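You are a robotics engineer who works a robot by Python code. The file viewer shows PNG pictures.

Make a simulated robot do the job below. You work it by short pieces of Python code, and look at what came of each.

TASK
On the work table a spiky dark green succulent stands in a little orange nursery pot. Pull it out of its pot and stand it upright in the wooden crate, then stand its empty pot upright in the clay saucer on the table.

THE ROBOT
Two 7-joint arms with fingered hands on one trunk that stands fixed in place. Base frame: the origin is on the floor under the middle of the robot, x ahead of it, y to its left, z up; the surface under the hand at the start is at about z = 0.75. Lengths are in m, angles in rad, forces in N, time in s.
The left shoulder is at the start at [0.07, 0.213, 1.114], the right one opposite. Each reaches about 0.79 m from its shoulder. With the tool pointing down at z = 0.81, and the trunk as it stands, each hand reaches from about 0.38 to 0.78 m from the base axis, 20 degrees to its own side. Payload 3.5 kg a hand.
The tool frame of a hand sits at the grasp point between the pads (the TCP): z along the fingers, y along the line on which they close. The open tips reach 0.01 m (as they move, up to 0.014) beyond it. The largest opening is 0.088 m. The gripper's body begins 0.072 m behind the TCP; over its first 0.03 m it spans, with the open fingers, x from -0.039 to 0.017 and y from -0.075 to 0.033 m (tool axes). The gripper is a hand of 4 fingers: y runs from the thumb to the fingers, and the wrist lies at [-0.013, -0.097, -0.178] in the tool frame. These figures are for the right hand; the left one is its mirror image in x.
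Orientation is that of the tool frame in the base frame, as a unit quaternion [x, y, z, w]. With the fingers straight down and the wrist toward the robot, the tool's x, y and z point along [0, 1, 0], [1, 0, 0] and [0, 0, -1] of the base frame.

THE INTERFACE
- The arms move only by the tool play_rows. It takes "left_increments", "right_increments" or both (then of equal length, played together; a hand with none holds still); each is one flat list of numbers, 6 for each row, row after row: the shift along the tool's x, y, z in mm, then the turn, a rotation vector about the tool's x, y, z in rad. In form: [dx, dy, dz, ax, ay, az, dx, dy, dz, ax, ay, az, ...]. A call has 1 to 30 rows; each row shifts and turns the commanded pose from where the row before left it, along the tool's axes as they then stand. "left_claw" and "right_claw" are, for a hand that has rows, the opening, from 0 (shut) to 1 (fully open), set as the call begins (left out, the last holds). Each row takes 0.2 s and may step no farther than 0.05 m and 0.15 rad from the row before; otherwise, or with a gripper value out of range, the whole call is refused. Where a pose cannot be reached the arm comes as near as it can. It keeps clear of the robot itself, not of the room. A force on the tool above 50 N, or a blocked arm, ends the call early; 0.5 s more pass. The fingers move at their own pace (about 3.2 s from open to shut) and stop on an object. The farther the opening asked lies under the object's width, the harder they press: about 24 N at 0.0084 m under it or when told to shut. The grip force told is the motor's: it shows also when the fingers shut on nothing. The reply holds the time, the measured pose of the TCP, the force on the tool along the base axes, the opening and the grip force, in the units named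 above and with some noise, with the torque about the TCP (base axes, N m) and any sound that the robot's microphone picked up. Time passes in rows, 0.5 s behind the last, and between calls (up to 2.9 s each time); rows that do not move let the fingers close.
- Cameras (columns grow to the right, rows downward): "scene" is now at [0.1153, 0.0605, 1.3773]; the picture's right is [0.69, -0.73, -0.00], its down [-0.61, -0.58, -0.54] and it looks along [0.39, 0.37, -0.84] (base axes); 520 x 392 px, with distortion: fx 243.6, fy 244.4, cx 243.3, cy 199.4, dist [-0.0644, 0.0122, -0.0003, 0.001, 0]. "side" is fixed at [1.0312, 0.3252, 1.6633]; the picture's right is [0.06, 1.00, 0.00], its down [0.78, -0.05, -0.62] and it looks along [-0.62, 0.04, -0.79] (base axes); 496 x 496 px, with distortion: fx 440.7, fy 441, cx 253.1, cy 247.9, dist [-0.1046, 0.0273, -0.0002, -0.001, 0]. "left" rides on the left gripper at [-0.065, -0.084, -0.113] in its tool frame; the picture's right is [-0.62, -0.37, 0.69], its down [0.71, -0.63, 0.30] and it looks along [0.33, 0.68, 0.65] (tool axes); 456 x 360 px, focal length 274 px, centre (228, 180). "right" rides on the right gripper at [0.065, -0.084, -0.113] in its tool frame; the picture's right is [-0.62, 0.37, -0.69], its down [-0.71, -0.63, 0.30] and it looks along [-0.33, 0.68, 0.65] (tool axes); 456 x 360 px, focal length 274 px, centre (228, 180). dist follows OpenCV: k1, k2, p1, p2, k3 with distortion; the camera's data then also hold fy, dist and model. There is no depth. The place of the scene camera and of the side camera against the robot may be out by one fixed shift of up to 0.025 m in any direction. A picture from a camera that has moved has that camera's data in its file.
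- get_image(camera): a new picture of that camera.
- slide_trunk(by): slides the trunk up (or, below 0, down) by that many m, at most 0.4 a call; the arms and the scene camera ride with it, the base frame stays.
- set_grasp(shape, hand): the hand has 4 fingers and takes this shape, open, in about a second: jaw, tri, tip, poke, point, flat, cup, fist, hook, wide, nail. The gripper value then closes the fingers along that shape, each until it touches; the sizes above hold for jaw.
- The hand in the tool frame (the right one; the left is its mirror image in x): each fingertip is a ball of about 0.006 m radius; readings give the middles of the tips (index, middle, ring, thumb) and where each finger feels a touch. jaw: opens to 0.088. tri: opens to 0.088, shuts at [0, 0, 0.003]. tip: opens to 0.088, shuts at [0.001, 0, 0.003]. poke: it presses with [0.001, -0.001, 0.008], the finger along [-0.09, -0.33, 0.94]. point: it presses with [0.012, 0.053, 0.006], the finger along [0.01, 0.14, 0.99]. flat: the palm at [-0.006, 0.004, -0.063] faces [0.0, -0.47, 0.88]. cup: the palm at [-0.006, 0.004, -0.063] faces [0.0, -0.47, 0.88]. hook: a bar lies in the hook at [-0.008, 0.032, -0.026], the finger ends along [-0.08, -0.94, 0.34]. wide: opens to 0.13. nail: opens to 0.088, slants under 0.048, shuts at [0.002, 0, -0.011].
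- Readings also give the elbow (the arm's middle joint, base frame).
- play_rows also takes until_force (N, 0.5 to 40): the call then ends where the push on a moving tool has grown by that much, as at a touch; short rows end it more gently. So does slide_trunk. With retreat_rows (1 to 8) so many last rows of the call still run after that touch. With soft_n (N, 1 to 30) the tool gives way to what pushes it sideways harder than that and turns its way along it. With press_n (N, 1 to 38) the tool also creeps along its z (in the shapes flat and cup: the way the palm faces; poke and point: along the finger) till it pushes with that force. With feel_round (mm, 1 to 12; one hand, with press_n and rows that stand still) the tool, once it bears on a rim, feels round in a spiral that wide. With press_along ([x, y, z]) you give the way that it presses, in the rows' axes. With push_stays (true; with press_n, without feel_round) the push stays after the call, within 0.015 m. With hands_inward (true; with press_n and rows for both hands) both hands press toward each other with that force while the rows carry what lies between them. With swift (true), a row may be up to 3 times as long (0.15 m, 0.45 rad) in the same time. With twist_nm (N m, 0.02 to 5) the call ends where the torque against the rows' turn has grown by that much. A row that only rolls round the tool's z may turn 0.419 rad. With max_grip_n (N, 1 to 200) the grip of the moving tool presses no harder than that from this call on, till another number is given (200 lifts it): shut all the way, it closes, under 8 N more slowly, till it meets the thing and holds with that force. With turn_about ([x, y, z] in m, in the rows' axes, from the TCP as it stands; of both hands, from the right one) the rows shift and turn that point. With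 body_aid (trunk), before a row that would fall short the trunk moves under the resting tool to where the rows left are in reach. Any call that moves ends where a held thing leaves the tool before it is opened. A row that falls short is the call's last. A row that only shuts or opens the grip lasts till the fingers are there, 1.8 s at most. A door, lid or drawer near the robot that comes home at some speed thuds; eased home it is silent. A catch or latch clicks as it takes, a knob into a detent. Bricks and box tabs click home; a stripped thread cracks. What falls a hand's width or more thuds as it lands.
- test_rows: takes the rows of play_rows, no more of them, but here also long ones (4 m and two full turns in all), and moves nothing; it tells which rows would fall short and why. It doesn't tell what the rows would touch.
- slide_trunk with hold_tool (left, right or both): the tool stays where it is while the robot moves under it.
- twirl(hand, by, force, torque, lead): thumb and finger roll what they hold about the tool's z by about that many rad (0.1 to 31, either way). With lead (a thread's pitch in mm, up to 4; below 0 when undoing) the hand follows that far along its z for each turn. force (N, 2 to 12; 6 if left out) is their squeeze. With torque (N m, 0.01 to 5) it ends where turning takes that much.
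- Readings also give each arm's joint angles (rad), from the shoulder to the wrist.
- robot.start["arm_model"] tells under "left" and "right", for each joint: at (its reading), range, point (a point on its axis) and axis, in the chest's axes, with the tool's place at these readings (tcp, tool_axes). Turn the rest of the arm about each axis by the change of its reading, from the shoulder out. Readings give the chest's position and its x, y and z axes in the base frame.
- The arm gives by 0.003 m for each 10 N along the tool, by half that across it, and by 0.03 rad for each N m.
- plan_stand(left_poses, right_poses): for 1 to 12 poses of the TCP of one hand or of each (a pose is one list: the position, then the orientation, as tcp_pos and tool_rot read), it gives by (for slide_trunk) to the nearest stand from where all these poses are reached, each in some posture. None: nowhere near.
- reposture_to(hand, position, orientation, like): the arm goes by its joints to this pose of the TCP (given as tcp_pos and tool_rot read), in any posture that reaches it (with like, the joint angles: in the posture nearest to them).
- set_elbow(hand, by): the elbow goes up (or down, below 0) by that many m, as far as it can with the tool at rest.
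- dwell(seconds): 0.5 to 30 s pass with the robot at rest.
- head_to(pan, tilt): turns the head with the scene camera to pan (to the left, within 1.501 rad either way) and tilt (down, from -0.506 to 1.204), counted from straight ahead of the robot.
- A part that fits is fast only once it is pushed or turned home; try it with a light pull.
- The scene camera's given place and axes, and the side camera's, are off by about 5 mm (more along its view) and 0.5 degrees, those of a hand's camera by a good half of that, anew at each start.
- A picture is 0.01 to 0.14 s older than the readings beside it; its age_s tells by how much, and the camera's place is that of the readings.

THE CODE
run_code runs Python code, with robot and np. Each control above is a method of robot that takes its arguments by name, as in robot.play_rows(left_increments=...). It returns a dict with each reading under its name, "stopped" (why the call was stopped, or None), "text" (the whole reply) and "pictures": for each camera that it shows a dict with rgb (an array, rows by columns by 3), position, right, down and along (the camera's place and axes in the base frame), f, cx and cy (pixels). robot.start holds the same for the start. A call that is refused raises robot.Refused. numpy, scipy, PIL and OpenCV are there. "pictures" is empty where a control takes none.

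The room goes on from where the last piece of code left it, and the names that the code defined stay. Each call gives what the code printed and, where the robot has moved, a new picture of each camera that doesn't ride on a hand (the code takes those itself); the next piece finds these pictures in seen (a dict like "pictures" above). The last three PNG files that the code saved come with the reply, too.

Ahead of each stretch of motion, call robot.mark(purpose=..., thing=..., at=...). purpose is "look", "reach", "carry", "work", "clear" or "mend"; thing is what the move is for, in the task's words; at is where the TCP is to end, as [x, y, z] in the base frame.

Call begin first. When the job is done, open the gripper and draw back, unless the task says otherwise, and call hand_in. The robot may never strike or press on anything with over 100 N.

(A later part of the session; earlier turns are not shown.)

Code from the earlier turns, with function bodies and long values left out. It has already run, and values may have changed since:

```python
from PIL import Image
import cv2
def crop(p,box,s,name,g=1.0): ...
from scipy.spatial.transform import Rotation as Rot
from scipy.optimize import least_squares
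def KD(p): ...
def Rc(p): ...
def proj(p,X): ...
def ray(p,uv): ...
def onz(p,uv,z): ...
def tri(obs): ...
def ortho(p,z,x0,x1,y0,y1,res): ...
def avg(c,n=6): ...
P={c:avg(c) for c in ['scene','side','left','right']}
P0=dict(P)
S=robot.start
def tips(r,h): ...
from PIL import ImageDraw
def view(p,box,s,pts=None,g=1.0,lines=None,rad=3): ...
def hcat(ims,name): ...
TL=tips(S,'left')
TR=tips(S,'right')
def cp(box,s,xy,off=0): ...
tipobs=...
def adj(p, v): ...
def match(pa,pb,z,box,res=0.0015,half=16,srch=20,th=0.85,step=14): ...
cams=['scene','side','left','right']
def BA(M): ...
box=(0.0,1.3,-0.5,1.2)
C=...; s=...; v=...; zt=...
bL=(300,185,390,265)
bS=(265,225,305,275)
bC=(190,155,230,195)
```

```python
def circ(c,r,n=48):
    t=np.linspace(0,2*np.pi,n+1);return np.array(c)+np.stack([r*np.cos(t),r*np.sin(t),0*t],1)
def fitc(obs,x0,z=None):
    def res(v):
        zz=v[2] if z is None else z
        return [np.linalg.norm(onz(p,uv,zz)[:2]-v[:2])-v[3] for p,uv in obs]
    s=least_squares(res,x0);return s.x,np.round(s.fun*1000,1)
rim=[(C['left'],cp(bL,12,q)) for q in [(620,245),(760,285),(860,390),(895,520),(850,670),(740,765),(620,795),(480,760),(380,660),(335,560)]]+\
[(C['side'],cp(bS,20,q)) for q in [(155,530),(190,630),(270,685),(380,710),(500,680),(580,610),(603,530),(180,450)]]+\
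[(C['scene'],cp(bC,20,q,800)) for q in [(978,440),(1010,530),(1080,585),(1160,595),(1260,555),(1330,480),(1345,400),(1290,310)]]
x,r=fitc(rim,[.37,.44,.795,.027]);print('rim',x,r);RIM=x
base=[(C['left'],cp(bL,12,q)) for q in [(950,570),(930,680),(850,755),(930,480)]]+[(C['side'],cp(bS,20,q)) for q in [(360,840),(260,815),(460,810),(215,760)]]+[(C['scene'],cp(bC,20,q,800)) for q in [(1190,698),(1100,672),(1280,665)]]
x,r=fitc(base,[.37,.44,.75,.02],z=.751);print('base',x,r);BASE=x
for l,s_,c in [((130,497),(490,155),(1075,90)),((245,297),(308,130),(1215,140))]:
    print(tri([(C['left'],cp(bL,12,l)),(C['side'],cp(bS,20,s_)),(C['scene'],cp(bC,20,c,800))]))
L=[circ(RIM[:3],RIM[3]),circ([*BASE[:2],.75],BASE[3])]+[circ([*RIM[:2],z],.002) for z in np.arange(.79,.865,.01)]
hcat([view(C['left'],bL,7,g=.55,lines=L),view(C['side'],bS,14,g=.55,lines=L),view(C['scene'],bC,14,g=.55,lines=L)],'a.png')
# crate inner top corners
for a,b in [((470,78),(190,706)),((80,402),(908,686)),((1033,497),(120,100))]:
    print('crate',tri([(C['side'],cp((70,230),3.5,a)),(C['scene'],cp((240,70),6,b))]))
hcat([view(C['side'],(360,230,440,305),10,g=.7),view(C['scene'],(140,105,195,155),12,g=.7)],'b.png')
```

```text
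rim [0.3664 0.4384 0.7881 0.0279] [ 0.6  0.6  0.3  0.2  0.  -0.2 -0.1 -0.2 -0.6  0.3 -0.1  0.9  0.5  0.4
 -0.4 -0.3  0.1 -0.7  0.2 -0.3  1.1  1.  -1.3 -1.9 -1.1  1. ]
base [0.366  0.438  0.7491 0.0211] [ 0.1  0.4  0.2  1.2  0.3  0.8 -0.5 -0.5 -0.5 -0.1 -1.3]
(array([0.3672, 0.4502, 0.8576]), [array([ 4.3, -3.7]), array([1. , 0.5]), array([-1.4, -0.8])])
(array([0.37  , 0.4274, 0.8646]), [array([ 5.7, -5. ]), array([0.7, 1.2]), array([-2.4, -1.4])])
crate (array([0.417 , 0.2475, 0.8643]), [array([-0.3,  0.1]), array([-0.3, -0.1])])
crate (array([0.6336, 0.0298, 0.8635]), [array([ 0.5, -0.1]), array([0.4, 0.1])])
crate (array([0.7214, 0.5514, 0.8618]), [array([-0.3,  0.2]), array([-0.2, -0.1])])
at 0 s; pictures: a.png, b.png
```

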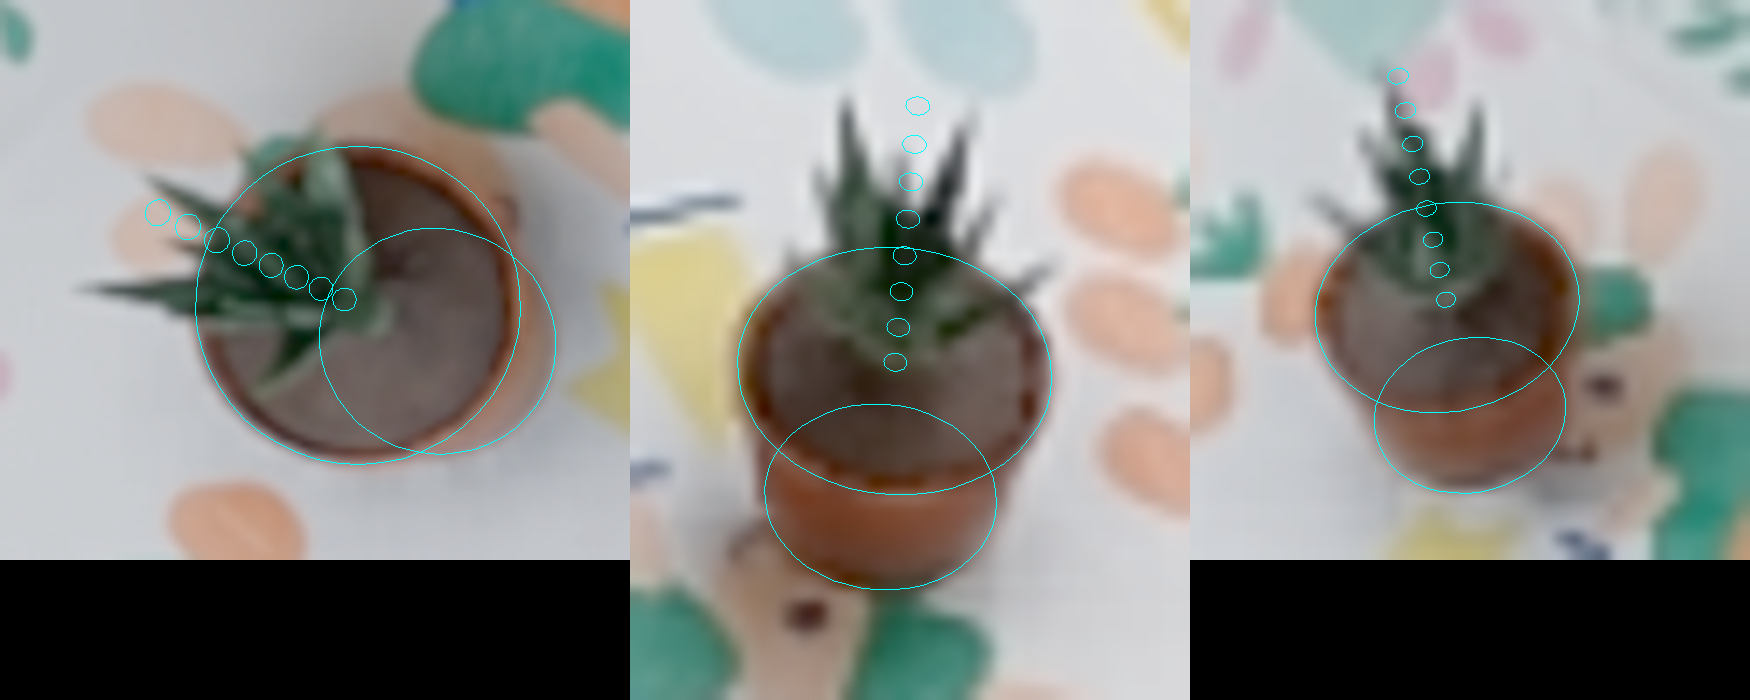

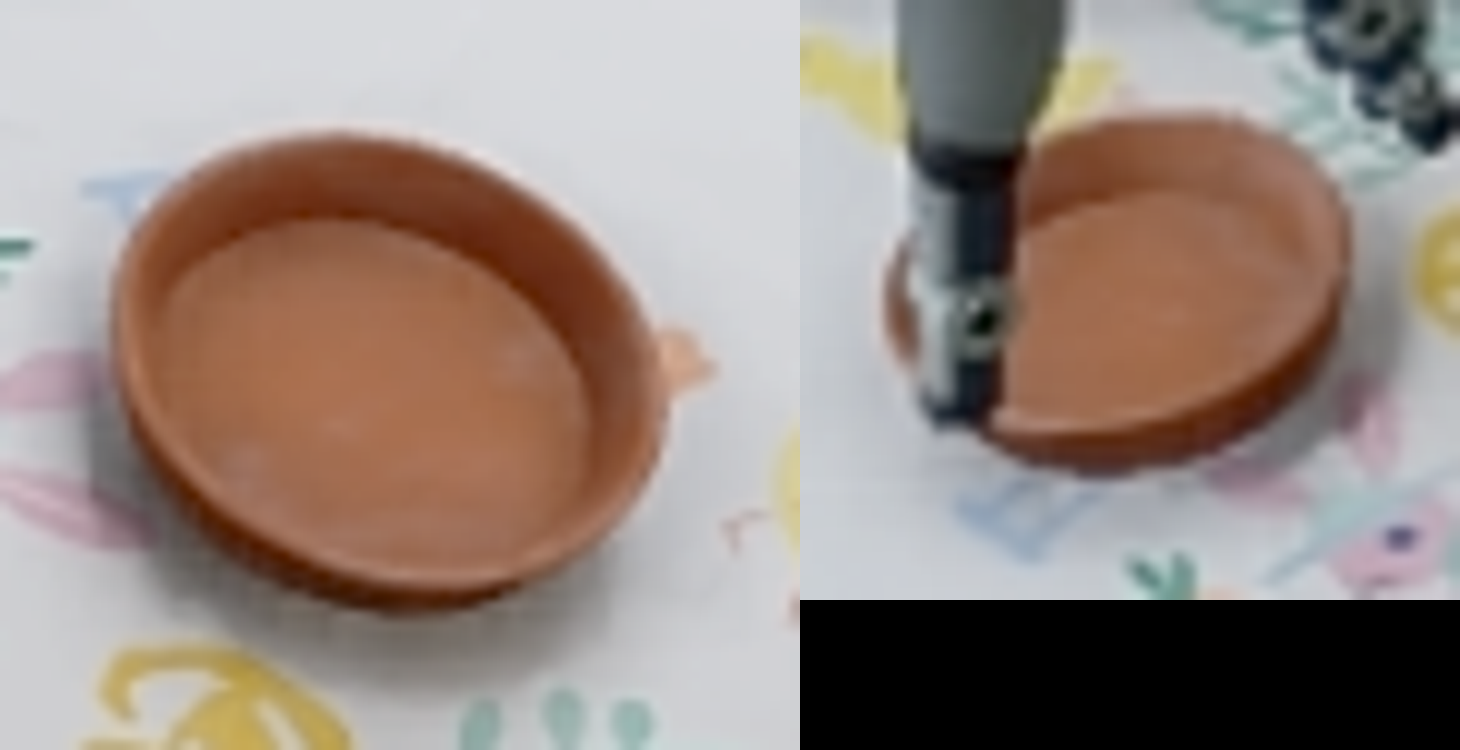

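```python
sr=[(C['side'],cp((360,230),10,q)) for q in [(340,130),(200,175),(125,270),(115,360),(180,480),(300,565),(430,592),(560,560),(650,460),(665,370),(600,240),(470,155)]]+\
[(C['scene'],cp((140,105),12,q,800)) for q in [(1190,112),(1060,135),(1310,160),(1350,240),(1290,345),(1180,415),(1050,435),(885,300)]]
x,r=fitc(sr,[.42,.73,.775,.07]);print('saucer',x,r);SAU=x
sf=[(C['side'],cp((360,230),10,q)) for q in [(330,218),(220,250),(160,320),(450,245),(540,320),(590,420),(570,490)]]+[(C['scene'],cp((140,105),12,q,800)) for q in [(1150,192),(1050,218),(1260,210),(1300,260)]]
x,r=fitc(sf,[.42,.73,.755,.055]);print('saucer floor',x,r)
ims=[]
for c in ['side','scene']:
    a=ortho(C[c],0.772,0.3,1.0,-0.05,0.6,0.0008); a=(255*(a/255.)**.5).astype(np.uint8)
    im=Image.fromarray(a);d=ImageDraw.Draw(im)
    for gx in np.arange(.3,1.0,.1):
        d.line([(0,(1-gx)/.0008),(im.width,(1-gx)/.0008)],fill=(0,160,160));d.text((2,(1-gx)/.0008-12),'x%.1f'%gx,fill=(255,0,0))
    for gy in np.arange(0,.6,.1):
        d.line([((.6-gy)/.0008,0),((.6-gy)/.0008,im.height)],fill=(0,160,160));d.text(((.6-gy)/.0008+2,2),'y%.1f'%gy,fill=(255,0,0))
    ims.append(im)
hcat(ims,'a.png')
a=ortho(C['side'],0.75,-0.1,0.9,0.1,1.1,0.001);im=Image.fromarray(a);d=ImageDraw.Draw(im)
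for gx in np.arange(0,.9,.1):
    d.line([(0,(.9-gx)/.001),(im.width,(.9-gx)/.001)],fill=(0,160,160));d.text((2,(.9-gx)/.001-12),'x%.1f'%gx,fill=(255,0,0))
for gy in np.arange(.2,1.1,.1):
    d.line([((1.1-gy)/.001,0),((1.1-gy)/.001,im.height)],fill=(0,160,160));d.text(((1.1-gy)/.001+2,2),'y%.1f'%gy,fill=(255,0,0))
im.save('b.png')
view(C['side'],(0,0,340,300),3.5,g=.7).save('c.png')
```

```text
saucer [0.419  0.7217 0.7764 0.0694] [ 1.6 -1.6 -1.6  0.5  1.5  2.5  1.5 -0.9 -2.2 -0.2  1.8  2.   1.4 -2.4
 -0.4 -0.3 -2.7 -0.3  0.5 -1. ]
saucer floor [0.4183 0.7214 0.7599 0.0542] [ 0.2 -0.5  0.6  0.4 -1.2  1.  -0.1 -0.1 -0.2  1.  -1.2]
at 0 s; pictures: a.png, b.png, c.png
```

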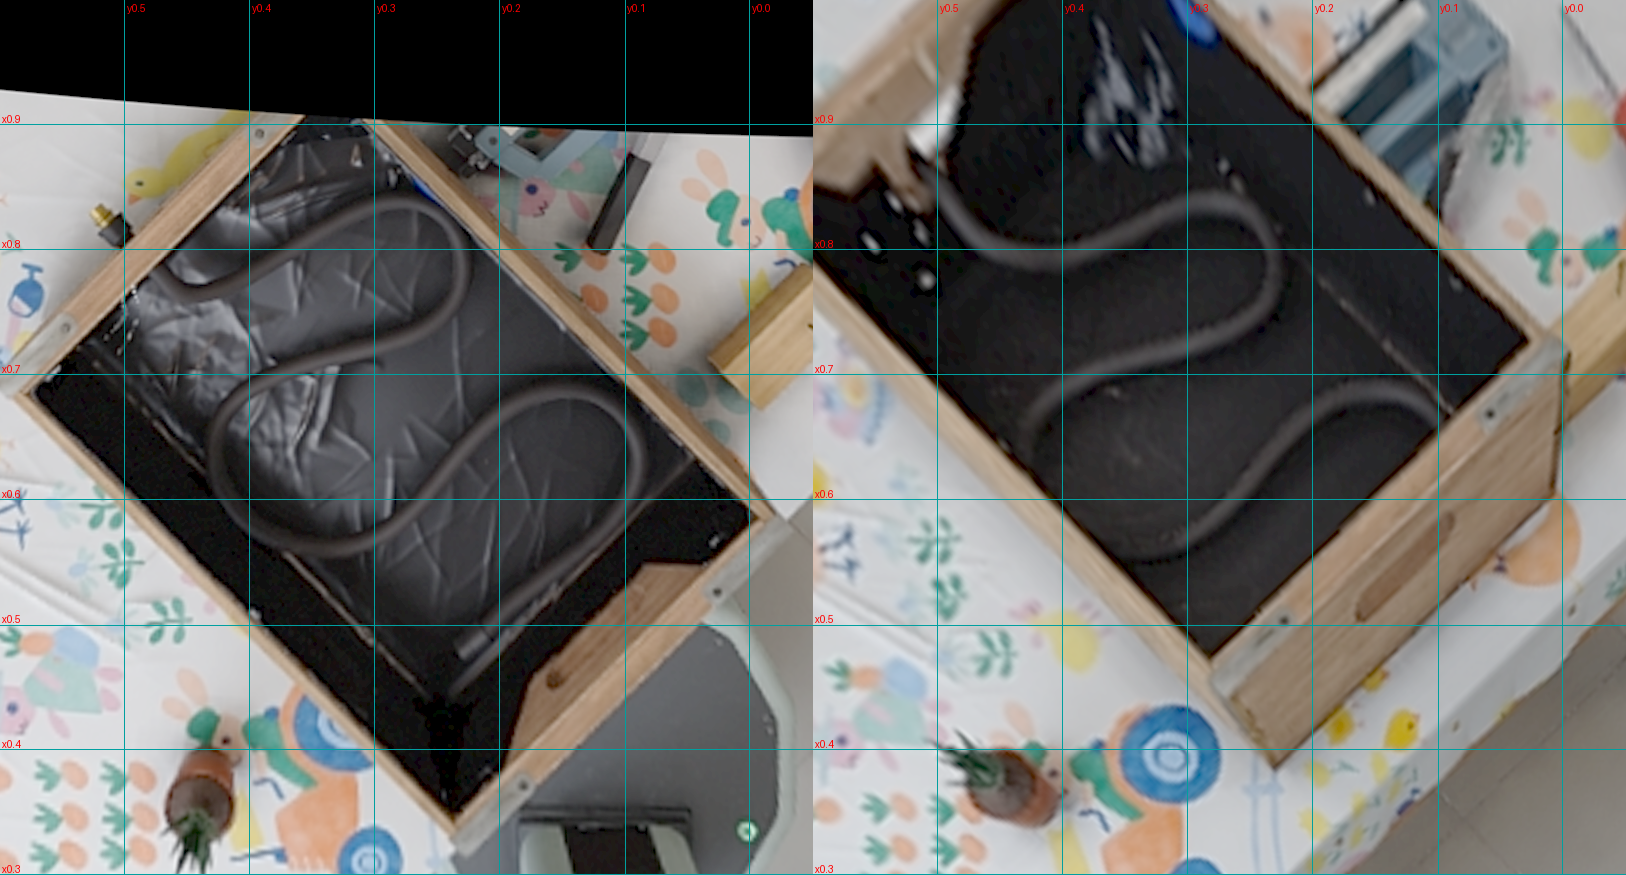

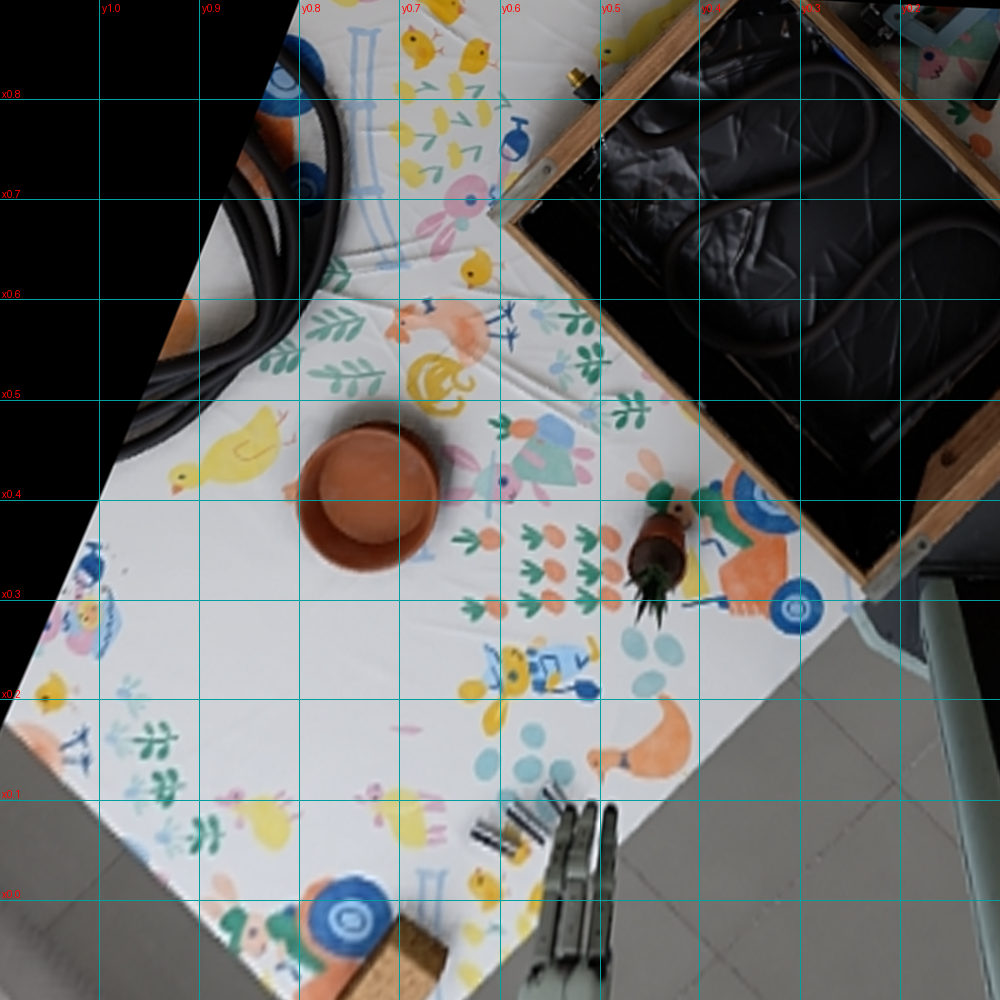

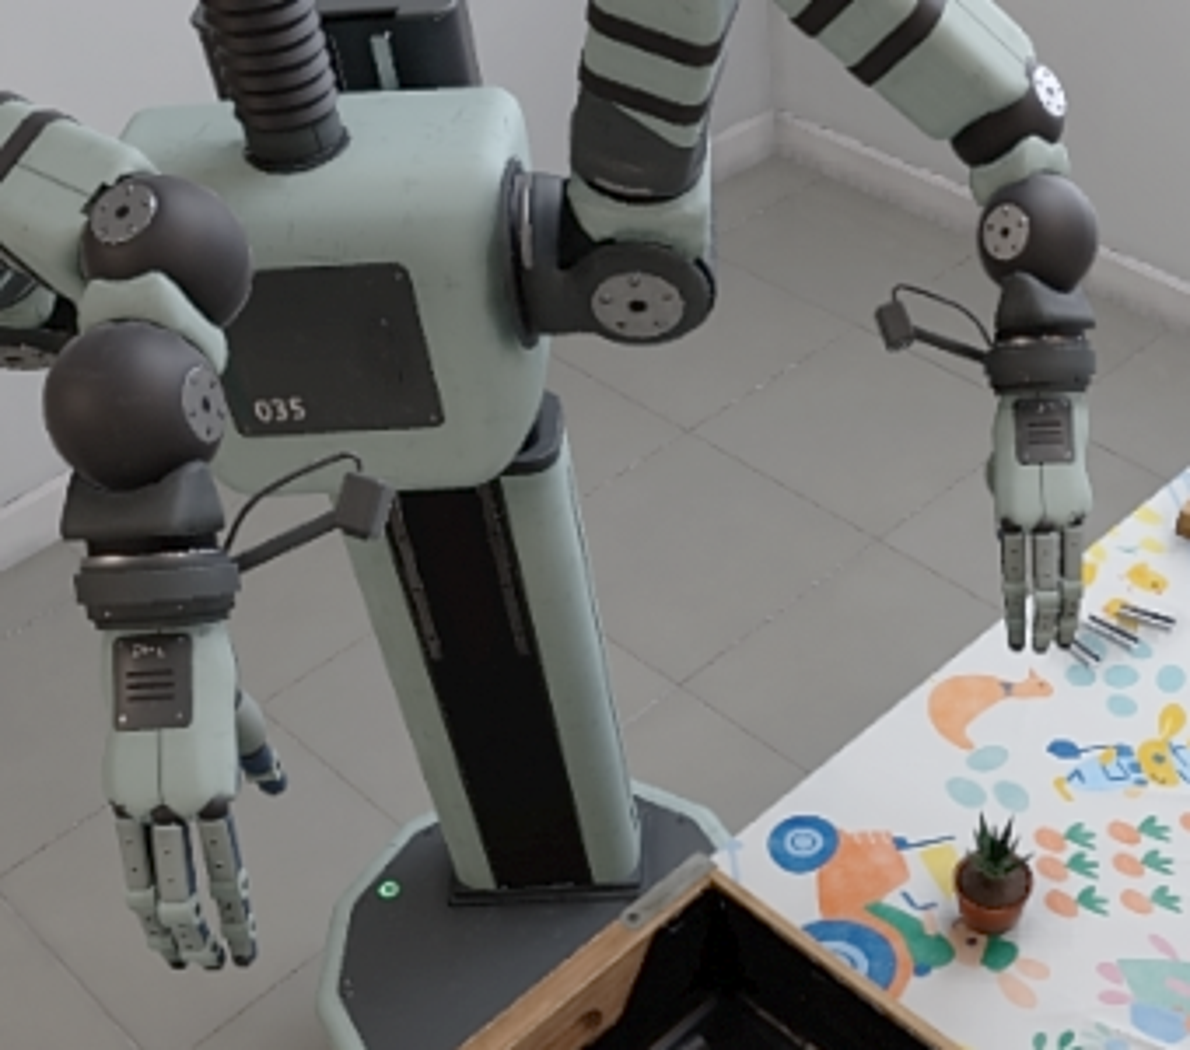

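```python
AM=S['arm_model'];CH=np.array(S['chest position']);CA=np.array(S['chest axes']).T
def rod(a,t):
    K=np.array([[0,-a[2],a[1]],[a[2],0,-a[0]],[-a[1],a[0],0]]);return np.eye(3)+np.sin(t)*K+(1-np.cos(t))*K@K
AMn={h:dict(at=np.array(m['at']),p=np.array(m['point']),a=np.array(m['axis'])/np.linalg.norm(m['axis'],axis=1)[:,None],tcp=np.array(m['tcp']),R=np.array(m['tool_axes']).T,rng=np.array(m['range'])) for h,m in AM.items()}
def FK(h,q,dz=0):
    m=AMn[h];R=np.eye(3);t=np.zeros(3);pts=[]
    for i in range(7):
        pts.append(R@m['p'][i]+t)
        Ri=rod(m['a'][i],q[i]-m['at'][i]);t=t+R@(m['p'][i]-Ri@m['p'][i]);R=R@Ri
    o=CH+[0,0,dz]
    return CA@(R@m['tcp']+t)+o,CA@R@m['R'],np.array(pts)@CA.T+o
def IK(h,p,R,q0=None,dz=0,n=4,marg=0.05):
    m=AMn[h];lo=m['rng'][:,0]+marg;hi=m['rng'][:,1]-marg;best=None;rs=np.random.RandomState(0)
    for k in range(n):
        qs=np.clip(q0 if q0 is not None else m['at'],lo+1e-3,hi-1e-3) if k==0 else rs.uniform(lo,hi)
        def res(q):
            a,B,_=FK(h,q,dz);return np.r_[(a-p)*10,Rot.from_matrix(R.T@B).as_rotvec(),0.003*((q-(lo+hi)/2)/(hi-lo)*2)**3]
        s=least_squares(res,qs,bounds=(lo,hi),max_nfev=40)
        e=np.linalg.norm(s.fun[:6])
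        if best is None or e<best[0]:best=(e,s.x)
        if e<2e-3:break
    return best
def ori(h,head,tilt,roll=0):
    # z: heading (deg), tilted down; index side up; roll about z
    a,t=np.radians([head,tilt]);hz=np.array([np.cos(a),np.sin(a),0]);up=np.array([0,0,1.])
    z=np.cos(t)*hz-np.sin(t)*up;x=np.sin(t)*hz+np.cos(t)*up
    if h=='left':x=-x
    return np.stack([x,np.cross(z,x),z],1)@rod([0,0,1],np.radians(roll))
POT=np.array([.3662,.4382,.75])
def pose(p,R):return [float(x) for x in list(p)+list(Rot.from_matrix(R).as_quat())]
import time;t0=time.time()
for tilt in [20,35,50,70]:
    for head in [60,80,100,120,150]:
        r=robot.plan_stand(right_poses=[pose(POT+[0,0,.06],ori('right',head,tilt)),pose(POT+[0,0,.12],ori('right',head,tilt))])
        print(tilt,head,r['text'][:100].replace('\n',' '))
print(time.time()-t0)
```

```text
20 60 by: None
20 80 by: None
20 100 by: None
20 120 by: None
20 150 by: None
35 60 by: None
35 80 by: None
35 100 by: None
35 120 by: None
35 150 by: None
50 60 by: None
50 80 by: None
50 100 by: None
50 120 by: None
50 150 by: None
70 60 by: None
70 80 by: None
70 100 by: None
70 120 by: None
70 150 by: None
2.347957134246826
at 0 s; pictures: scene, side
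```

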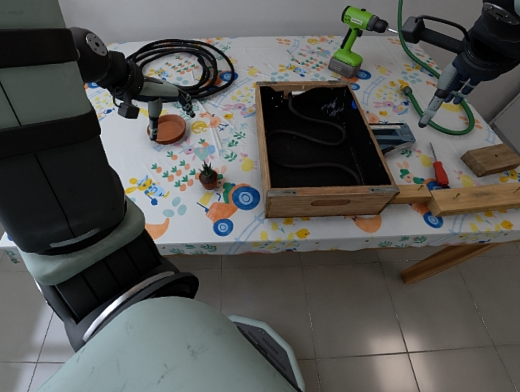

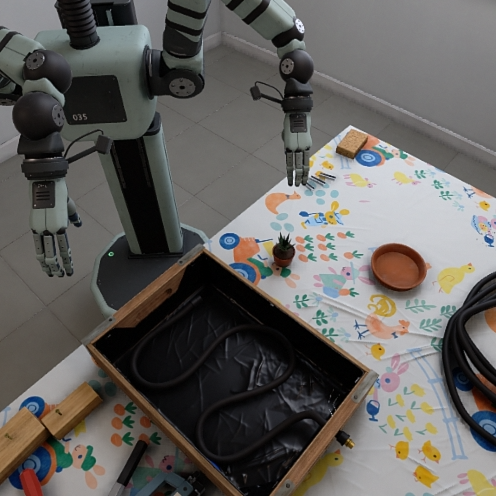

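```python
t0=time.time()
def IKfree(h,p,up_t,dz=0,q0=None,n=3,marg=0.06):
    # up_t: world up in tool axes; heading free
    m=AMn[h];lo=m['rng'][:,0]+marg;hi=m['rng'][:,1]-marg;best=None;rs=np.random.RandomState(0)
    for k in range(n):
        qs=np.clip(q0 if q0 is not None else m['at'],lo+1e-3,hi-1e-3) if k==0 else rs.uniform(lo,hi)
        def res(q):
            a,B,_=FK(h,q,dz);return np.r_[(a-p)*10,B[2]-up_t,0.003*((q-(lo+hi)/2)/(hi-lo)*2)**3]
        s=least_squares(res,qs,bounds=(lo,hi),max_nfev=30)
        e=np.linalg.norm(s.fun[:6])
        if best is None or e<best[0]:best=(e,s.x)
        if e<2e-3:break
    return best
for p in [(.61,.17,.82),(.66,.29,.82),(.45,.15,1.0)]:
  for tilt,roll in [(30,0),(50,0),(70,0),(90,0),(50,45),(50,-45),(50,90),(50,-90)]:
    R=ori('right',0,tilt,roll);e,q=IKfree('right',np.array(p),R[2],n=2)
    a,B,pts=FK('right',q)
    print(p,tilt,roll,'up',R[2].round(2),'e %.3f'%e,q.round(2),'z',B[:,2].round(2),'y',B[:,1].round(2))
print(time.time()-t0)
```

```text
(0.61, 0.17, 0.82) 30 0 up [ 0.87  0.   -0.5 ] e 0.000 [ 1.5  -0.06  0.84  1.13 -0.11  0.45  0.16] z [ 0.15  0.85 -0.5 ] y [ 0.98 -0.17  0.  ]
(0.61, 0.17, 0.82) 50 0 up [ 0.64  0.   -0.77] e 0.000 [ 1.66 -0.19  0.76  1.05  0.19  0.19  0.17] z [ 0.02  0.64 -0.77] y [ 1.   -0.03  0.  ]
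(0.61, 0.17, 0.82) 70 0 up [ 0.34  0.   -0.94] e 0.000 [ 1.62 -0.29  0.85  0.73  0.38 -0.2  -0.4 ] z [-0.12  0.32 -0.94] y [0.93 0.36 0.  ]
(0.61, 0.17, 0.82) 90 0 up [ 0.  0. -1.] e 0.052 [ 1.49 -0.34  1.3   0.52  0.7  -0.02 -1.32] z [ 0.03  0.03 -1.  ] y [0.76 0.65 0.05]
(0.61, 0.17, 0.82) 50 45 up [ 0.45 -0.45 -0.77] e 0.073 [ 1.52 -0.34  1.2   0.55  0.82 -0.07  0.24] z [-0.07  0.67 -0.74] y [ 0.8  -0.4  -0.44]
(0.61, 0.17, 0.82) 50 -45 up [ 0.45  0.45 -0.77] e 0.000 [ 1.59 -0.25  0.8   1.16  0.26  0.81 -0.09] z [ 0.43  0.48 -0.77] y [ 0.89 -0.08  0.45]
(0.61, 0.17, 0.82) 50 90 up [ 0.   -0.64 -0.77] e 0.374 [ 1.63 -0.34  0.94  0.68  0.74 -0.44  1.73] z [ 0.39  0.77 -0.51] y [-0.16 -0.49 -0.86]
(0.61, 0.17, 0.82) 50 -90 up [ 0.    0.64 -0.77] e 0.000 [ 1.6  -0.3   0.68  1.16  0.13  0.9  -0.58] z [ 0.59  0.25 -0.77] y [0.7  0.3  0.64]
(0.66, 0.29, 0.82) 30 0 up [ 0.87  0.   -0.5 ] e 0.441 [ 1.12 -0.34  1.57  0.53  0.01  0.27 -0.59] z [ 0.19  0.86 -0.47] y [ 0.98 -0.2   0.02]
(0.66, 0.29, 0.82) 50 0 up [ 0.64  0.   -0.77] e 0.517 [ 1.16 -0.34  1.64  0.55  0.12  0.32 -0.85] z [ 0.16  0.75 -0.64] y [ 0.99 -0.09  0.14]
(0.66, 0.29, 0.82) 70 0 up [ 0.34  0.   -0.94] e 0.640 [ 1.18 -0.34  1.67  0.56  0.19  0.33 -1.22] z [ 0.17  0.58 -0.8 ] y [0.94 0.14 0.31]
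(0.66, 0.29, 0.82) 90 0 up [ 0.  0. -1.] e 0.720 [ 1.21 -0.34  1.65  0.57  0.2   0.26 -1.77] z [ 0.32  0.33 -0.89] y [0.69 0.56 0.46]
(0.66, 0.29, 0.82) 50 45 up [ 0.45 -0.45 -0.77] e 0.721 [ 1.16 -0.34  1.81  0.57  0.33  0.43 -0.43] z [ 0.16  0.85 -0.5 ] y [ 0.9  -0.33 -0.29]
(0.66, 0.29, 0.82) 50 -45 up [ 0.45  0.45 -0.77] e 0.447 [ 1.13 -0.34  1.55  0.53 -0.06  0.21 -1.33] z [ 0.28  0.62 -0.73] y [0.85 0.2  0.49]
(0.66, 0.29, 0.82) 50 90 up [ 0.   -0.64 -0.77] e 0.976 [ 1.18 -0.34  1.87  0.57  0.55  0.39  0.73] z [ 0.5   0.85 -0.14] y [ 0.2  -0.27 -0.94]
(0.66, 0.29, 0.82) 50 -90 up [ 0.    0.64 -0.77] e 0.445 [ 1.11 -0.34  1.56  0.52 -0.12  0.11 -1.89] z [ 0.46  0.45 -0.76] y [0.55 0.53 0.65]
(0.45, 0.15, 1.0) 30 0 up [ 0.87  0.   -0.5 ] e 0.000 [ 2.43 -0.31  1.02  2.07  0.91  0.71  1.66] z [ 0.35  0.79 -0.5 ] y [ 0.91 -0.41  0.  ]
(0.45, 0.15, 1.0) 50 0 up [ 0.64  0.   -0.77] e 0.000 [ 2.37 -0.15  1.14  1.94  0.89  0.36  1.09] z [ 0.18  0.62 -0.77] y [ 0.96 -0.28  0.  ]
(0.45, 0.15, 1.0) 70 0 up [ 0.34  0.   -0.94] e 0.000 [ 2.33 -0.09  1.18  1.77  0.83  0.06  0.39] z [-0.04  0.34 -0.94] y [0.99 0.1  0.  ]
(0.45, 0.15, 1.0) 90 0 up [ 0.  0. -1.] e 0.000 [ 2.3  -0.13  1.22  1.63  0.87 -0.07 -0.25] z [ 0.  0. -1.] y [0.84 0.54 0.  ]
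(0.45, 0.15, 1.0) 50 45 up [ 0.45 -0.45 -0.77] e 0.000 [ 2.16  0.    1.17  1.47  0.69 -0.47  0.24] z [-0.49  0.41 -0.77] y [ 0.87  0.19 -0.45]
(0.45, 0.15, 1.0) 50 -45 up [ 0.45  0.45 -0.77] e 0.000 [ 2.36 -0.23  1.08  2.05  0.94  0.79  0.8 ] z [ 0.37  0.52 -0.77] y [0.89 0.03 0.45]
(0.45, 0.15, 1.0) 50 90 up [ 0.   -0.64 -0.77] e 0.000 [ 2.28 -0.33  1.09  1.18  1.06 -0.89  1.63] z [ 0.02  0.64 -0.77] y [-0.02 -0.77 -0.64]
(0.45, 0.15, 1.0) 50 -90 up [ 0.    0.64 -0.77] e 0.000 [ 2.34 -0.24  1.05  2.07  0.89  0.96  0.27] z [ 0.55  0.34 -0.77] y [0.65 0.4  0.64]
0.9648473262786865
at 0 s; pictures: none, as the robot has not moved
```

```python
def seg(a,b,ra,rb,n):
    a=np.array(a,float);b=np.array(b,float);return [np.r_[a+(b-a)*t,ra+(rb-ra)*t] for t in np.linspace(0,1,n)]
def handmodel(h,gap):
    y=gap/2+.006;s=[]
    for xm,xt,zt_ in [(.010,.005,.003),(-.010,-.009,.003),(-.030,-.023,0)]:
        mcp=[xm,.027,-.062];pip=[(xm+xt)/2,.03+.45*y,-.033];tip=[xt,y,zt_]
        s+=seg(mcp,pip,.009,.008,4)+seg(pip,tip,.008,.0065,6)
    s+=seg([.002,-.035,-.092],[.001,-.03-.3*y,-.05],.018,.012,4)+seg([.001,-.03-.3*y,-.05],[0,-y,.002],.009,.007,7)
    for x in(-.025,-.011,.003): s+=seg([x,.018,-.072],[x,-.04,-.105],.015,.018,5)
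    s+=seg([-.012,-.055,-.122],[-.013,-.097,-.178],.034,.037,4)
    s+=seg([.015,-.065,-.125],[.065,-.088,-.118],.008,.01,4)+[np.array([.068,-.09,-.12,.022])]
    s=np.array(s)
    if h=='left':s[:,0]*=-1
    return s
def place(m,p,R): return np.c_[m[:,:3]@R.T+p,m[:,3]]
def ssd(A,B): return (np.linalg.norm(A[:,None,:3]-B[None,:,:3],axis=2)-A[:,None,3]-B[None,:,3]).min()
C0=np.array([.417,.2475]);U=np.array([.7077,.7065]);V=np.array([.7065,-.7077])
def boxd(X,lo,hi):
    d=np.maximum(np.array(lo)-X,X-np.array(hi));return np.linalg.norm(np.maximum(d,0),axis=1)+np.minimum(d.max(1),0)
def crated(A):
    X=np.c_[(A[:,:2]-C0)@U,(A[:,:2]-C0)@V,A[:,2]]
    W=[((-.022,-.012,.75),(0,.319,.867)),((.43,-.012,.75),(.452,.319,.867)),((-.02,-.012,.75),(.45,0,.865)),((-.02,.307,.75),(.45,.319,.865))]
    return min((boxd(X,*w)-A[:,3]).min() for w in W)
sauc=np.array([np.r_[c,.003] for r,z in [(.0665,.7745),(.063,.768),(.059,.761)] for c in circ([.419,.7215,z],r,90)])
def margin(h,q): m=AMn[h]['rng'];return np.minimum(q-m[:,0],m[:,1]-q).min()
for tL in [35,40,45,50,55]:
    A=place(handmodel('left',.066),np.array([.419,.7215,.756+.029]),ori('left',0,tL));print('tL',tL,'saucer',round(ssd(A,sauc),4),'lowest',round((A[:,2]-A[:,3]).min()-.756,4))
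for tR in [45,55,65]:
  for p in [(.625,.17,.82),(.58,.215,.82),(.53,.26,.82)]:
    o=[]
    for hd in [70,85,100,115,130]:
        R=ori('right',hd,tR);e,q=IK('right',np.array(p),R,q0=np.array([1.66,-.19,.76,1.05,.19,.19,.17]),n=1)
        o.append('%d:e%.2f c%.3f'%(hd,e,crated(place(handmodel('right',.06),np.array(p),R))))
    print(tR,p,o)
for tL,tR in [(45,55),(50,55),(45,65),(50,65),(50,45)]:
    print(tL,tR,[(d,round(ssd(place(handmodel('left',.05),np.array([0,0,.029]),ori('left',-90,tL)),place(handmodel('right',.06),np.array([0,0,.06]),ori('right',90+d,tR))),3)) for d in [-20,0,10,20,30,40,50,60]])
```

```text
tL 35 saucer -0.0027 lowest 0.0037
tL 40 saucer 0.0002 lowest 0.0049
tL 45 saucer 0.0027 lowest 0.0062
tL 50 saucer 0.0051 lowest 0.0077
tL 55 saucer 0.0069 lowest 0.0093
45 (0.625, 0.17, 0.82) ['70:e0.00 c-0.012', '85:e0.00 c-0.008', '100:e0.00 c-0.006', '115:e0.02 c-0.002', '130:e0.20 c0.002']
45 (0.58, 0.215, 0.82) ['70:e0.00 c-0.012', '85:e0.00 c-0.008', '100:e0.00 c-0.006', '115:e0.00 c-0.002', '130:e0.09 c0.009']
45 (0.53, 0.26, 0.82) ['70:e0.00 c-0.014', '85:e0.00 c-0.010', '100:e0.00 c-0.008', '115:e0.00 c-0.003', '130:e0.03 c0.006']
55 (0.625, 0.17, 0.82) ['70:e0.00 c0.005', '85:e0.00 c0.007', '100:e0.00 c0.010', '115:e0.00 c0.014', '130:e0.14 c0.020']
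55 (0.58, 0.215, 0.82) ['70:e0.00 c0.005', '85:e0.00 c0.007', '100:e0.00 c0.010', '115:e0.00 c0.014', '130:e0.06 c0.021']
55 (0.53, 0.26, 0.82) ['70:e0.00 c0.003', '85:e0.00 c0.006', '100:e0.00 c0.009', '115:e0.00 c0.013', '130:e0.02 c0.019']
65 (0.625, 0.17, 0.82) ['70:e0.00 c0.021', '85:e0.00 c0.023', '100:e0.00 c0.025', '115:e0.00 c0.028', '130:e0.09 c0.033']
65 (0.58, 0.215, 0.82) ['70:e0.02 c0.021', '85:e0.00 c0.023', '100:e0.00 c0.025', '115:e0.00 c0.028', '130:e0.05 c0.033']
65 (0.53, 0.26, 0.82) ['70:e0.12 c0.019', '85:e0.03 c0.021', '100:e0.00 c0.024', '115:e0.00 c0.027', '130:e0.05 c0.031']
45 55 [(-20, np.float64(-0.004)), (0, np.float64(-0.002)), (10, np.float64(-0.004)), (20, np.float64(-0.007)), (30, np.float64(-0.008)), (40, np.float64(-0.013)), (50, np.float64(-0.013)), (60, np.float64(-0.013))]
50 55 [(-20, np.float64(-0.011)), (0, np.float64(-0.004)), (10, np.float64(-0.006)), (20, np.float64(-0.008)), (30, np.float64(-0.009)), (40, np.float64(-0.013)), (50, np.float64(-0.012)), (60, np.float64(-0.013))]
45 65 [(-20, np.float64(-0.007)), (0, np.float64(-0.003)), (10, np.float64(-0.004)), (20, np.float64(-0.006)), (30, np.float64(-0.008)), (40, np.float64(-0.011)), (50, np.float64(-0.012)), (60, np.float64(-0.013))]
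50 65 [(-20, np.float64(-0.007)), (0, np.float64(-0.008)), (10, np.float64(-0.005)), (20, np.float64(-0.009)), (30, np.float64(-0.009)), (40, np.float64(-0.013)), (50, np.float64(-0.013)), (60, np.float64(-0.012))]
50 45 [(-20, np.float64(-0.007)), (0, np.float64(-0.003)), (10, np.float64(-0.007)), (20, np.float64(-0.008)), (30, np.float64(-0.01)), (40, np.float64(-0.011)), (50, np.float64(-0.013)), (60, np.float64(-0.011))]
at 0 s; pictures: none, as the robot has not moved
```

```python
def feas(h,p,t,hds,dz=0,q0=None):
    o=[]
    for hd in hds:
        e,q=IK(h,np.array(p),ori(h,hd,t),n=2,dz=dz,q0=q0)
        o.append('%d:%s'%(hd,'%.2f'%margin(h,q) if e<3e-3 else '-'))
    return ' '.join(o)
for p in [(.366,.438,.779),(.419,.7215,.785),(.45,.2,.93),(.5,.2,.93),(.55,.2,.93),(.5,.15,.93),(.5,.25,.93),(.45,.1,.93)]:
    print('L',p,feas('left',p,48,range(-130,61,15)))
for p in [(.45,.2,.96),(.5,.2,.96),(.55,.2,.96),(.5,.15,.96),(.5,.25,.96),(.45,.1,.96)]:
    print('R',p,feas('right',p,55,range(70,171,10)))
```

```text
L (0.366, 0.438, 0.779) -130:0.71 -115:0.95 -100:0.78 -85:0.62 -70:0.53 -55:0.52 -40:0.45 -25:0.33 -10:0.26 5:0.24 20:0.22 35:- 50:-
L (0.419, 0.7215, 0.785) -130:- -115:- -100:- -85:- -70:- -55:- -40:0.37 -25:0.73 -10:0.93 5:1.04 20:1.01 35:0.80 50:0.62
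L (0.45, 0.2, 0.93) -130:0.65 -115:0.54 -100:0.42 -85:0.25 -70:0.10 -55:- -40:- -25:- -10:0.10 5:0.17 20:0.12 35:0.06 50:-
L (0.5, 0.2, 0.93) -130:0.73 -115:0.66 -100:0.56 -85:0.44 -70:0.29 -55:0.19 -40:0.15 -25:0.19 -10:0.20 5:0.18 20:0.12 35:0.05 50:-
L (0.55, 0.2, 0.93) -130:0.58 -115:0.69 -100:0.69 -85:0.60 -70:0.49 -55:0.38 -40:0.21 -25:0.29 -10:0.21 5:0.17 20:0.10 35:- 50:-
L (0.5, 0.15, 0.93) -130:0.72 -115:0.67 -100:0.55 -85:0.38 -70:0.25 -55:0.18 -40:0.17 -25:0.25 -10:0.18 5:0.10 20:0.05 35:- 50:-
L (0.5, 0.25, 0.93) -130:0.62 -115:0.66 -100:0.56 -85:0.52 -70:0.36 -55:0.23 -40:0.16 -25:0.16 -10:0.24 5:0.25 20:0.20 35:0.13 50:0.05
L (0.45, 0.1, 0.93) -130:0.68 -115:0.49 -100:0.31 -85:0.16 -70:0.06 -55:- -40:0.06 -25:0.14 -10:0.06 5:- 20:- 35:- 50:-
R (0.45, 0.2, 0.96) 70:0.05 80:0.18 90:0.31 100:0.40 110:0.47 120:0.49 130:0.48 140:0.45 150:0.40 160:0.30 170:0.18
R (0.5, 0.2, 0.96) 70:0.09 80:0.17 90:0.27 100:0.36 110:0.42 120:0.43 130:0.41 140:0.36 150:0.27 160:0.14 170:-
R (0.55, 0.2, 0.96) 70:0.09 80:0.16 90:0.25 100:0.31 110:0.34 120:0.34 130:0.30 140:0.20 150:- 160:- 170:-
R (0.5, 0.15, 0.96) 70:0.24 80:0.37 90:0.46 100:0.54 110:0.58 120:0.55 130:0.58 140:0.53 150:0.44 160:0.33 170:0.20
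R (0.5, 0.25, 0.96) 70:- 80:0.07 90:0.11 100:0.16 110:0.22 120:0.25 130:0.23 140:0.17 150:0.05 160:- 170:-
R (0.45, 0.1, 0.96) 70:0.33 80:0.37 90:0.47 100:0.50 110:0.55 120:0.64 130:0.74 140:0.76 150:0.70 160:0.62 170:0.52
at 0 s; pictures: none, as the robot has not moved
```

```python
def vsph(p,box,s,A,g=.7,col=(255,255,0),im=None):
    im=im or view(p,box,s,g=g);d=ImageDraw.Draw(im)
    uv=proj(p,A[:,:3]);dep=(A[:,:3]-p['position'])@Rc(p)[2]
    for (u,v_),z,r in zip(uv,dep,A[:,3]):
        if z<.03: continue
        x,y=(u+.5-box[0])*s,(v_+.5-box[1])*s;rr=r/z*p['f']*s
        d.ellipse((x-rr,y-rr,x+rr,y+rr),outline=col)
    return im
def PR(r,h): return np.array(r[h+'_tcp_pos']),Rot.from_quat(r[h+'_tool_rot']).as_matrix()
AL=place(handmodel('left',.088),*PR(S,'left'));AR=place(handmodel('right',.088),*PR(S,'right'))
hcat([vsph(C['side'],(240,20,330,200),5,AL),vsph(C['side'],(0,80,130,290),4.5,AR)],'a.png')
hcat([vsph(C['scene'],(60,20,210,150),6,AL,.5),vsph(C['scene'],(390,0,520,140),6,AR,.5)],'b.png')
vsph(C['right'],(0,0,456,360),2.5,AR).save('c.png')
```

```text
at 0 s; pictures: a.png, b.png, c.png
```

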